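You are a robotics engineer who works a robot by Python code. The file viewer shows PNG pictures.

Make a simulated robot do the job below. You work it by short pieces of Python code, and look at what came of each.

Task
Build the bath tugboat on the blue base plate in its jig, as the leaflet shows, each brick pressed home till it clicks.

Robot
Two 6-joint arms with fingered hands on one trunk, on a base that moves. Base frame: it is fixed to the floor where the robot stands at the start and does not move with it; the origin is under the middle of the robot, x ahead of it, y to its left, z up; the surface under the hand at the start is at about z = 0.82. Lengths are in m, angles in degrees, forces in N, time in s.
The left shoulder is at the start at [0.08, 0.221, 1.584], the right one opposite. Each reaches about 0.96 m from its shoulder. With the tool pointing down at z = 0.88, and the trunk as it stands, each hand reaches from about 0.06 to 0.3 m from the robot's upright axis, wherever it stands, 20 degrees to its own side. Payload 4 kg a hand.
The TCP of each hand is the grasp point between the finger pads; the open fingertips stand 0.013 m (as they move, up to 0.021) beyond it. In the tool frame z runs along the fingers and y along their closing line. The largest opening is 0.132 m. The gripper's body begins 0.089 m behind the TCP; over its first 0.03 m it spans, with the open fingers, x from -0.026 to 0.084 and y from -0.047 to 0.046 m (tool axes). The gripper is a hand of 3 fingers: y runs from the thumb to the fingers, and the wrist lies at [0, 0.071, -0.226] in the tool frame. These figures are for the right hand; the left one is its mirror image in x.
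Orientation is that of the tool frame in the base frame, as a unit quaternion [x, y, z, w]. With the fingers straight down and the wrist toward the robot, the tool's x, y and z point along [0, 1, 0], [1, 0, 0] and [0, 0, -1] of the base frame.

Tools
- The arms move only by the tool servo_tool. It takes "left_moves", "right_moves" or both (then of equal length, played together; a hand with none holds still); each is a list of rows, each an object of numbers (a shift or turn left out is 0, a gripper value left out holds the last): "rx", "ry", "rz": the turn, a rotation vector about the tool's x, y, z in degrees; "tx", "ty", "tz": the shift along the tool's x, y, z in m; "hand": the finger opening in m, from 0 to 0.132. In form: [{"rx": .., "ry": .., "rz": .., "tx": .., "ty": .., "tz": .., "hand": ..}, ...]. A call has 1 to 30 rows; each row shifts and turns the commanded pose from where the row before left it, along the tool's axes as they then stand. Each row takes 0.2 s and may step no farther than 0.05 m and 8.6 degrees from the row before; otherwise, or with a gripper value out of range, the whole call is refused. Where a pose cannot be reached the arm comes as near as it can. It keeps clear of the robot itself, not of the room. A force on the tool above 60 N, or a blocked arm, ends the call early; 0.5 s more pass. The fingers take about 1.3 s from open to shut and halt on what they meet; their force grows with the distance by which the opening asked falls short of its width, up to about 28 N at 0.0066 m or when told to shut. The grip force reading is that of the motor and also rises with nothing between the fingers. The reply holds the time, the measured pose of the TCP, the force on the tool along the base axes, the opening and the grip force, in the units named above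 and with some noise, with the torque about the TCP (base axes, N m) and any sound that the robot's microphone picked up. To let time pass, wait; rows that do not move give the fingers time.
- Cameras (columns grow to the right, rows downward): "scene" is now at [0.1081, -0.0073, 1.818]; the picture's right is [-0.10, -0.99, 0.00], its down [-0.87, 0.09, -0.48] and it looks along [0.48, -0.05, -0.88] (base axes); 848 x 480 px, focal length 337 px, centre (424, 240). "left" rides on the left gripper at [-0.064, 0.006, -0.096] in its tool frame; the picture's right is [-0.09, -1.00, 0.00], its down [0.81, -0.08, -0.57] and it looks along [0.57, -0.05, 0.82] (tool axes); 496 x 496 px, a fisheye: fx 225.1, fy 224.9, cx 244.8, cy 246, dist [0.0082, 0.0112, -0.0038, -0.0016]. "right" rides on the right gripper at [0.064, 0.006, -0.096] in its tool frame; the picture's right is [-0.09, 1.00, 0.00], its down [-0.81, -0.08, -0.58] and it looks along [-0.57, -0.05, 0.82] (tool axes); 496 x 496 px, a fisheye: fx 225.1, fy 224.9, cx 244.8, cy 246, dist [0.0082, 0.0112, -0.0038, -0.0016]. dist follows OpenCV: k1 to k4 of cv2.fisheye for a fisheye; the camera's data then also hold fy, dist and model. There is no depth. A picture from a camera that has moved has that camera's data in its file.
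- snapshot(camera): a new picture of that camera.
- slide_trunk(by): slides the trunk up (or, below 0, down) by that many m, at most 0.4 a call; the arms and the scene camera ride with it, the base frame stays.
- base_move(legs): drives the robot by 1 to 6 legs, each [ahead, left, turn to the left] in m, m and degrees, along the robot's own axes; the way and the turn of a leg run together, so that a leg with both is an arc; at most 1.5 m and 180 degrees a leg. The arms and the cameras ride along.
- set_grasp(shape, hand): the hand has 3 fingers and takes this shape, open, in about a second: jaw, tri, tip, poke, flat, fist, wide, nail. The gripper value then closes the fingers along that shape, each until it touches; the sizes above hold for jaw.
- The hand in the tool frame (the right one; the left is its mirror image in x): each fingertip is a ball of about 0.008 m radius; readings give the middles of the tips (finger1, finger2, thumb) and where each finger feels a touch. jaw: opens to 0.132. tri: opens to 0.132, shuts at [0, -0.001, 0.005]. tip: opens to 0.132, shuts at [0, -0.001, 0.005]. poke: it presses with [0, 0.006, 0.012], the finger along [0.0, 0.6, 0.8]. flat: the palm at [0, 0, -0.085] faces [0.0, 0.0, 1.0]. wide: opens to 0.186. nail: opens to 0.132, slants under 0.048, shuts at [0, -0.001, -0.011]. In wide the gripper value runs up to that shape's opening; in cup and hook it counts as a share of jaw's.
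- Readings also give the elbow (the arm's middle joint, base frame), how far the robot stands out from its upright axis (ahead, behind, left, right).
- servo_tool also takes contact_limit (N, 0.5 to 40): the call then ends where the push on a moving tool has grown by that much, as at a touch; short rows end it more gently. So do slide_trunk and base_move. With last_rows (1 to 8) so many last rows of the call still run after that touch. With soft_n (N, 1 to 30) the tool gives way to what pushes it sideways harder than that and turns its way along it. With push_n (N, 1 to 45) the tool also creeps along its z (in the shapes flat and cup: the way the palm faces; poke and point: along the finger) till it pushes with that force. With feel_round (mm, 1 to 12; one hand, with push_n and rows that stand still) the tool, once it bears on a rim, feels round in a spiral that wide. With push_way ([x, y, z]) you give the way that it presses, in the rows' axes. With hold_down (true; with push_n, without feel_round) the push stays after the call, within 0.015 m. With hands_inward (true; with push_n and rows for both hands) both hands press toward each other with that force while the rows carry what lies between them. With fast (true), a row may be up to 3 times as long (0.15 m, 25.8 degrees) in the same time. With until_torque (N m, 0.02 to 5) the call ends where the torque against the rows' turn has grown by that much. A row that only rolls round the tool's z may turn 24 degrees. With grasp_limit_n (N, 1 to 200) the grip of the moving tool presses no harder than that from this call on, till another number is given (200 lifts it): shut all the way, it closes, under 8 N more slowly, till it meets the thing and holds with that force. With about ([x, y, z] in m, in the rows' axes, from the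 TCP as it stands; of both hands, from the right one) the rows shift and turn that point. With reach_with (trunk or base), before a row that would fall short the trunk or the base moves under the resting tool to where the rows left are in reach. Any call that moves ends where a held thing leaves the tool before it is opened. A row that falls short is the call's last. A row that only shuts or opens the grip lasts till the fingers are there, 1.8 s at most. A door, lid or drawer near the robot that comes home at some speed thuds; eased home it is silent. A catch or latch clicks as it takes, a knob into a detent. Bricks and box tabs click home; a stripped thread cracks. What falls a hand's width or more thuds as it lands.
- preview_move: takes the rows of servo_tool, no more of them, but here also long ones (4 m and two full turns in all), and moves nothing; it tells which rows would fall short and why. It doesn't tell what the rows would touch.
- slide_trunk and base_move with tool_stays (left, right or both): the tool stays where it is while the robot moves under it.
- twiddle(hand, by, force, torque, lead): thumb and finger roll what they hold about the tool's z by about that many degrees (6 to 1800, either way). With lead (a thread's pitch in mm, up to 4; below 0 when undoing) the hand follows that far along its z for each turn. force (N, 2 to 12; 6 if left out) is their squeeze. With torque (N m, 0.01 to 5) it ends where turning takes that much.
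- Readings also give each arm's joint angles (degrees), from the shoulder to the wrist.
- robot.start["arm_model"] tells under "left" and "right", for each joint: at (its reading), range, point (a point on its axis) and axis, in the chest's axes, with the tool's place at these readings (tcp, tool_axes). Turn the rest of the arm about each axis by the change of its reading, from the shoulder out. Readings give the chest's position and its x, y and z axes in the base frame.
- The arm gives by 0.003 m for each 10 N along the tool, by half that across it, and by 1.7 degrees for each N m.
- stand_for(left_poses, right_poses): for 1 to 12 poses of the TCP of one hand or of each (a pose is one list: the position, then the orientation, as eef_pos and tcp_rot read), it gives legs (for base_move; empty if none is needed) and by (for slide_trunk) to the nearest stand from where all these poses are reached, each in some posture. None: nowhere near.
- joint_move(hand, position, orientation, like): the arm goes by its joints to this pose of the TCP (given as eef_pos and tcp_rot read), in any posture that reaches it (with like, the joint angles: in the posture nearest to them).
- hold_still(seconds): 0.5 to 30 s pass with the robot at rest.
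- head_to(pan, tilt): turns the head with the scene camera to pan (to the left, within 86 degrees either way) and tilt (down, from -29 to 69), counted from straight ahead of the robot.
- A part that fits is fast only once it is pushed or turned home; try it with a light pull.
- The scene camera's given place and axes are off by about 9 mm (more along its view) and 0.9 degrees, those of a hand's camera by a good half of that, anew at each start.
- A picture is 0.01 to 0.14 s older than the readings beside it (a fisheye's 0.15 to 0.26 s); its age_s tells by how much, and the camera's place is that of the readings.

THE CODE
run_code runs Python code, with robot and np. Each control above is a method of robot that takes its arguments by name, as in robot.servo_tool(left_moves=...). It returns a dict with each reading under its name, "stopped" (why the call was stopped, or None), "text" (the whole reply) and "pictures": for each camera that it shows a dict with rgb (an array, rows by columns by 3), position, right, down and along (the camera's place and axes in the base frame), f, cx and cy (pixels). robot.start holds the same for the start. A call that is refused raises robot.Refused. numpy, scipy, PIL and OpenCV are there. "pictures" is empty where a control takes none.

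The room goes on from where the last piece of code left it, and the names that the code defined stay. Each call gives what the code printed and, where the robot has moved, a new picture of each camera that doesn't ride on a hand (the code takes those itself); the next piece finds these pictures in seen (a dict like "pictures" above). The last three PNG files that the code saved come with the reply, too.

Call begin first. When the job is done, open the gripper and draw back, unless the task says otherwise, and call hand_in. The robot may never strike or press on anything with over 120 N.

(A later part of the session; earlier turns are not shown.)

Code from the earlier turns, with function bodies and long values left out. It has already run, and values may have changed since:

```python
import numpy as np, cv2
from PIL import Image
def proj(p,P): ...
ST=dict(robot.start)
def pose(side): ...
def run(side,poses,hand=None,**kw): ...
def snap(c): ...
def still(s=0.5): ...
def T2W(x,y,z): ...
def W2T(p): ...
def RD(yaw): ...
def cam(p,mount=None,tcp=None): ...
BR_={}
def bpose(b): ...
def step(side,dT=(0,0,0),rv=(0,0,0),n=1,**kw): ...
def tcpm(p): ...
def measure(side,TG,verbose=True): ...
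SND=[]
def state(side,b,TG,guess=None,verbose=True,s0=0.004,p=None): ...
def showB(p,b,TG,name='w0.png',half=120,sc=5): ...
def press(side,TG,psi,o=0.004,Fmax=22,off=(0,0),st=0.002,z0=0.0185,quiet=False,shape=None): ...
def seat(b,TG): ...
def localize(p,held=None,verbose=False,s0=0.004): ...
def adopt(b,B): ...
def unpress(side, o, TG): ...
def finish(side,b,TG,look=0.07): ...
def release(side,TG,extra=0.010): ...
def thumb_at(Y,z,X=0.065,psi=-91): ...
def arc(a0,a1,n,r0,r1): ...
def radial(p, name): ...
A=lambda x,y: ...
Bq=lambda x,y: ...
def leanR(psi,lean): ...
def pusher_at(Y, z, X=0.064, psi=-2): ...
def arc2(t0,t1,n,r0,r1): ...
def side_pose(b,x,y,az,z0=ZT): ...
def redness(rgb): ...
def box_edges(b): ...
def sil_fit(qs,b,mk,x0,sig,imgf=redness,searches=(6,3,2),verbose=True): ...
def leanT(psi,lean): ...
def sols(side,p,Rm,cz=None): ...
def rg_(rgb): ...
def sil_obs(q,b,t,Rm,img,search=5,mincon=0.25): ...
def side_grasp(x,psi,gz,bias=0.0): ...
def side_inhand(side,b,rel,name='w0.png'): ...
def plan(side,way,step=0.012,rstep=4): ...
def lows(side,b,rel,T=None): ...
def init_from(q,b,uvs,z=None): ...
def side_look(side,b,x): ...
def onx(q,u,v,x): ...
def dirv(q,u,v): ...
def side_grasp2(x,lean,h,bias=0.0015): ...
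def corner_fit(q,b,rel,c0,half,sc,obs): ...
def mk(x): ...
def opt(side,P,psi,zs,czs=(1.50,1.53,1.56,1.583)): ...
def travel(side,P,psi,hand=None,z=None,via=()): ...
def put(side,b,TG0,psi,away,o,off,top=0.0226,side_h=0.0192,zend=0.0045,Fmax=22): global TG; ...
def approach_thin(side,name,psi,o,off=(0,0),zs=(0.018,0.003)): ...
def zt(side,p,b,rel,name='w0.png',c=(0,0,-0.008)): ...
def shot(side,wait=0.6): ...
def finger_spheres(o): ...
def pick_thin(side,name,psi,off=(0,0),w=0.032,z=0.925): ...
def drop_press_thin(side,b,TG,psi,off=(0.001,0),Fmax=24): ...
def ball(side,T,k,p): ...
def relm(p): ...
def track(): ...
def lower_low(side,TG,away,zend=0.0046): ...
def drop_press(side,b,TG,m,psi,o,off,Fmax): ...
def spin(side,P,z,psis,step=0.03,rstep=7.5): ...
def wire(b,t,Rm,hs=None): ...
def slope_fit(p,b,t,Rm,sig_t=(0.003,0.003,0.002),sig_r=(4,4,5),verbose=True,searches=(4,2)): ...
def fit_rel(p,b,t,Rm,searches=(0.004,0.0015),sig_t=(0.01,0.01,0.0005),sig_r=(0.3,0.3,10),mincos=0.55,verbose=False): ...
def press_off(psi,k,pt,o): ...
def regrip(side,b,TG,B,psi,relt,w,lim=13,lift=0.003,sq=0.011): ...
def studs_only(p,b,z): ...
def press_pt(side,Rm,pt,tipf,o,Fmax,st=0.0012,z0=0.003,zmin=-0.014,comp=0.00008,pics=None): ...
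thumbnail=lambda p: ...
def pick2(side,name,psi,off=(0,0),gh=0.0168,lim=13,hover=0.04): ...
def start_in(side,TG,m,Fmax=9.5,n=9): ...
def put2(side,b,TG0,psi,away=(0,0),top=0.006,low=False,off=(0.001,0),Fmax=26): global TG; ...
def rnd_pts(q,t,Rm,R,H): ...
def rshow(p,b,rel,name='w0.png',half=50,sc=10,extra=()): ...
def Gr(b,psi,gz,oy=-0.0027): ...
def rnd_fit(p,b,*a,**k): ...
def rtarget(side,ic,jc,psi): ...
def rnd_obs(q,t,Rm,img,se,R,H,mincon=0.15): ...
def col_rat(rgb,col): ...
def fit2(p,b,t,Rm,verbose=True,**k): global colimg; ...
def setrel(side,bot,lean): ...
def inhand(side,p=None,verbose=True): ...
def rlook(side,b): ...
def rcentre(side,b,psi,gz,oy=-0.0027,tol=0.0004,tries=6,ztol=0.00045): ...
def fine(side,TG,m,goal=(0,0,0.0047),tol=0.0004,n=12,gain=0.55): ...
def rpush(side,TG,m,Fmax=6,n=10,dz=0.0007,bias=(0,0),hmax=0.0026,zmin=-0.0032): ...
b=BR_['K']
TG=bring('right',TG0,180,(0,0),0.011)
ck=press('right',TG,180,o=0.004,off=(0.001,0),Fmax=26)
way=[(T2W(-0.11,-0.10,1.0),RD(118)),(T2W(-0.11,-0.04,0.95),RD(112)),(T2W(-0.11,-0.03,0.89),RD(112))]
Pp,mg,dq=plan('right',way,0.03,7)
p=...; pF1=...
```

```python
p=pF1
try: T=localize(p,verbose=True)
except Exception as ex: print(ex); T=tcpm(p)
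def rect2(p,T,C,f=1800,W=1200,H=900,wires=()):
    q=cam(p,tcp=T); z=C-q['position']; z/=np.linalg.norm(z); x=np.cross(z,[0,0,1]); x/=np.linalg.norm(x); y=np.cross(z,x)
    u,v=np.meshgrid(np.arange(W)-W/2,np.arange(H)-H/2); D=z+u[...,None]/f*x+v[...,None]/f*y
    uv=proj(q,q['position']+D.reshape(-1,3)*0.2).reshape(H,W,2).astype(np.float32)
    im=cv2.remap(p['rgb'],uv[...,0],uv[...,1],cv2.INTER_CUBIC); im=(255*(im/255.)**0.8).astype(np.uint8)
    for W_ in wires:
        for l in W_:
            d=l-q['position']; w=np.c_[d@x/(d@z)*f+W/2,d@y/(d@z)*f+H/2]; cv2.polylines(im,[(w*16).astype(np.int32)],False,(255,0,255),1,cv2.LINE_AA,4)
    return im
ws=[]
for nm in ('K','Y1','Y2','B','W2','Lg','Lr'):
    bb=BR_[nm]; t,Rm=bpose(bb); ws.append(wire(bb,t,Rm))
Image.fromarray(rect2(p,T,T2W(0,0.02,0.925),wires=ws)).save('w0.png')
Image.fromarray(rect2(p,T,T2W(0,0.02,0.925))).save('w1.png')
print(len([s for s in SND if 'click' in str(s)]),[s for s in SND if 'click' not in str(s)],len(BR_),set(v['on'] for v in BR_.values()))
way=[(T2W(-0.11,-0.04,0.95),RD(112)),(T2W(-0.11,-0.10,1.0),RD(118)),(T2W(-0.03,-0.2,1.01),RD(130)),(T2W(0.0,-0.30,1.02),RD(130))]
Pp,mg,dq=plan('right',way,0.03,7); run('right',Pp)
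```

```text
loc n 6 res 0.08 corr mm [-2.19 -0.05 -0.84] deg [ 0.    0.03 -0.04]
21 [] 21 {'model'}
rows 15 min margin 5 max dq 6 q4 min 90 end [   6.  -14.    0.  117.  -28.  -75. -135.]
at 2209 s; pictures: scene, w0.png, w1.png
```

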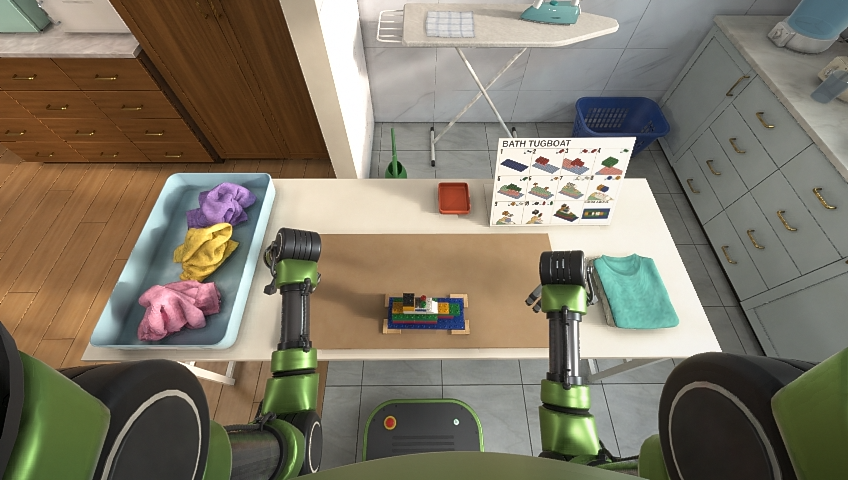

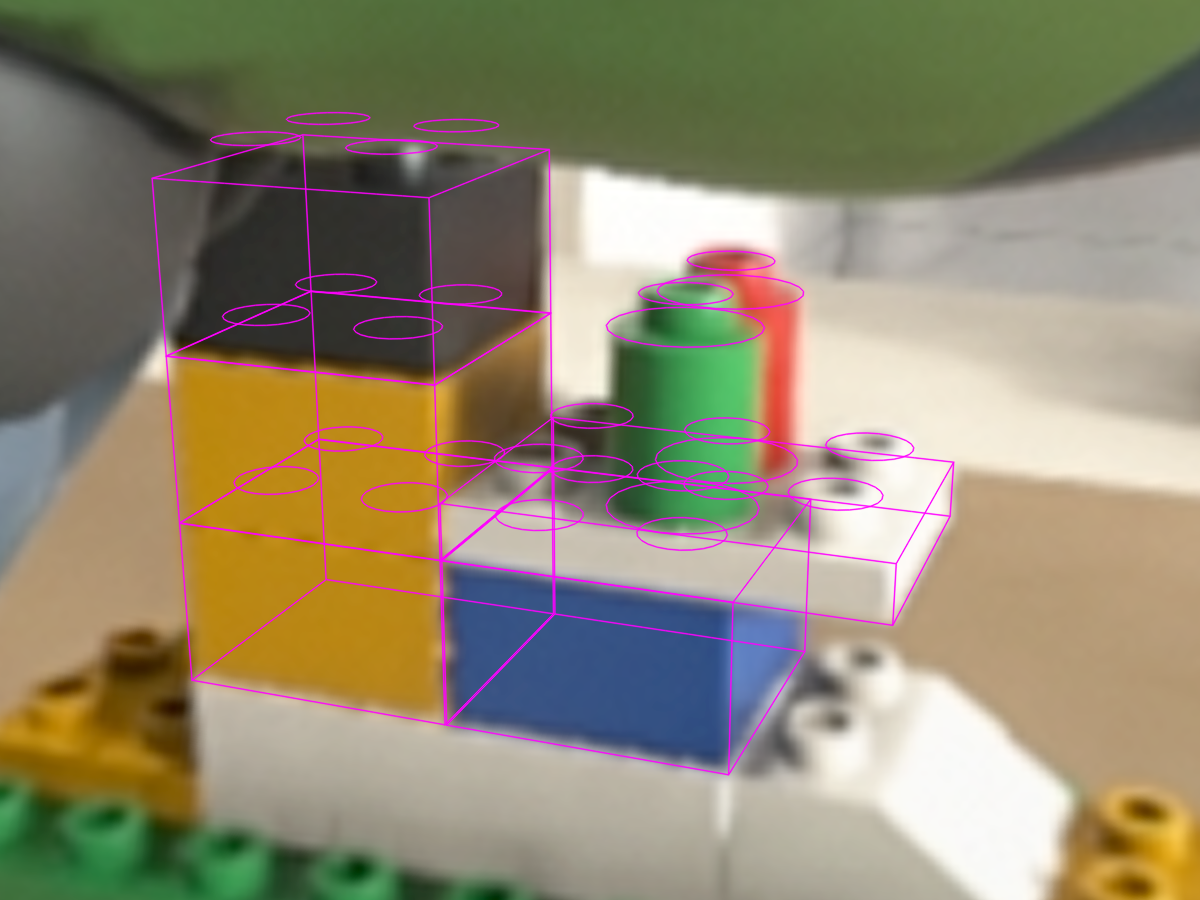

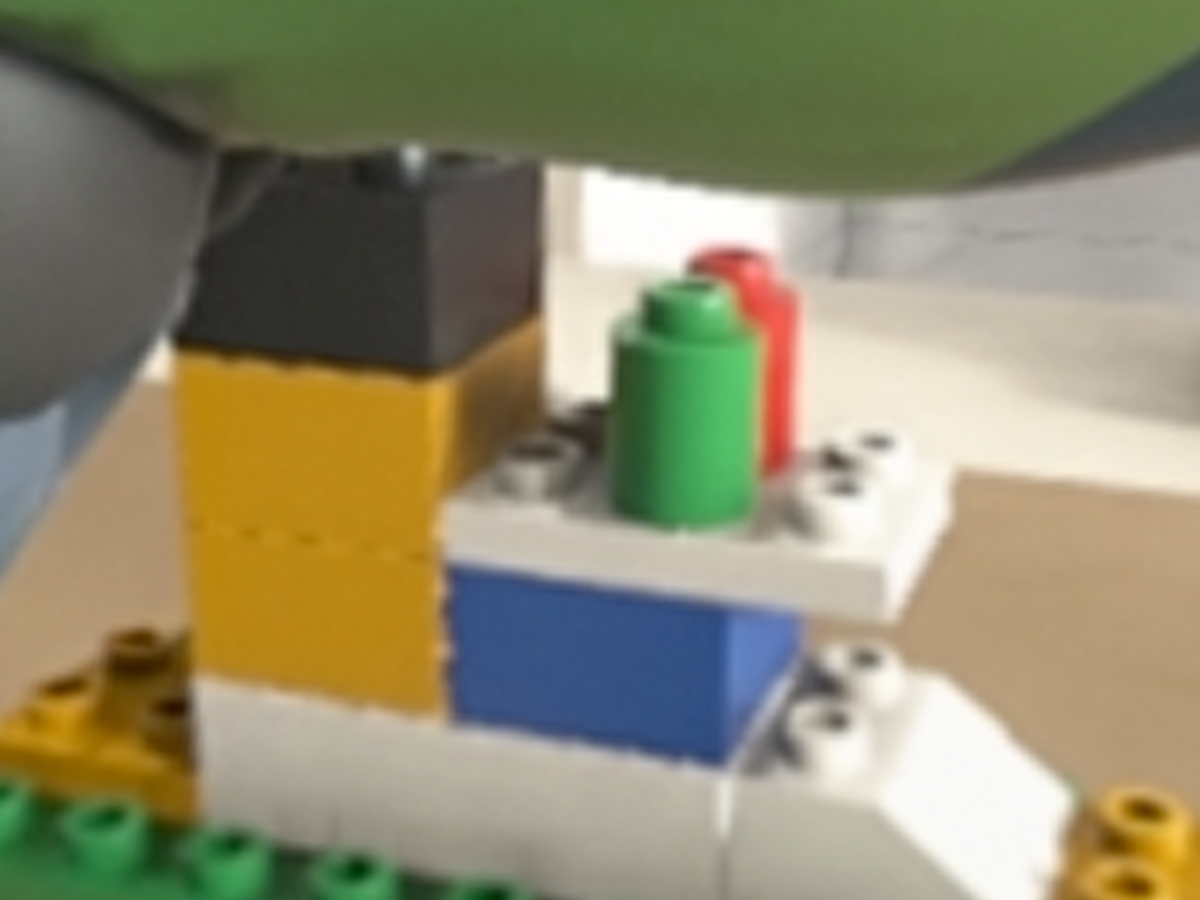

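```python
travel('left',(-0.04,0.36),-125,0.10,z=1.04)
travel('right',(-0.04,-0.33),130,0.10,z=1.04)
still(1.0); p=snap('scene'); im=p['rgb'][260:360,350:510]; Image.fromarray(cv2.resize(im,None,fx=7,fy=7,interpolation=cv2.INTER_CUBIC)).save('w0.png')
print(W2T(pose('left')[0]),W2T(pose('right')[0]),ST['left_opening'],ST['right_opening'],len(SND))
```

```text
rows 5 min margin 25 max dq 8 q4 min 106 end [  16.  -16.    0.  122.  -24.  -74. -142.]
rows 3 min margin 23 max dq 4 q4 min 118 end [  14.  -19.    0.  124.  -24.  -74. -142.]
[-0.04232325  0.35986817  1.0428    ] [-0.0378938  -0.32994368  1.0402    ] 0.1005 0.1024 21
at 2213 s; pictures: scene, w0.png
```

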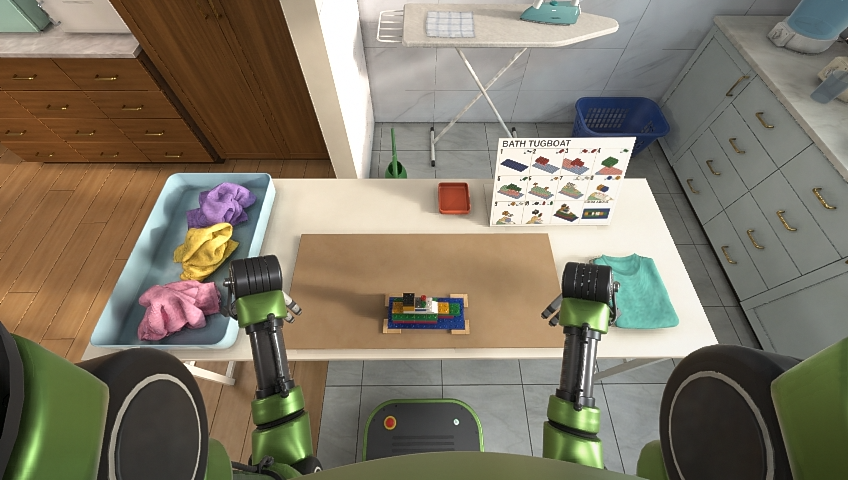

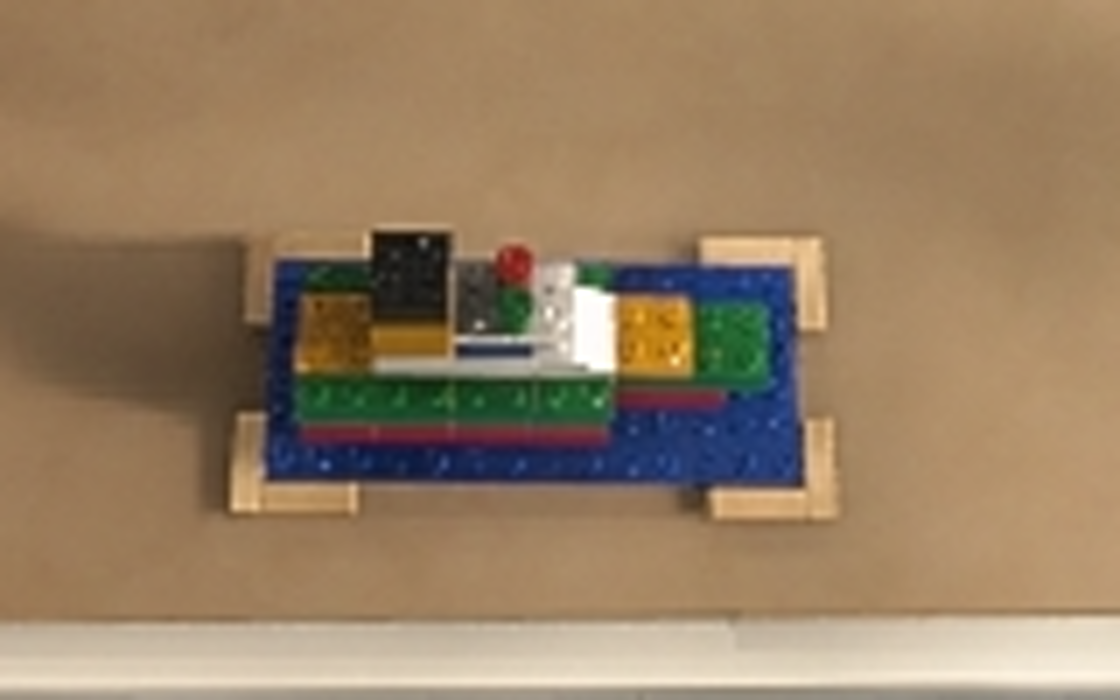

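Request:
hand_in()

```text
Handed in.
```

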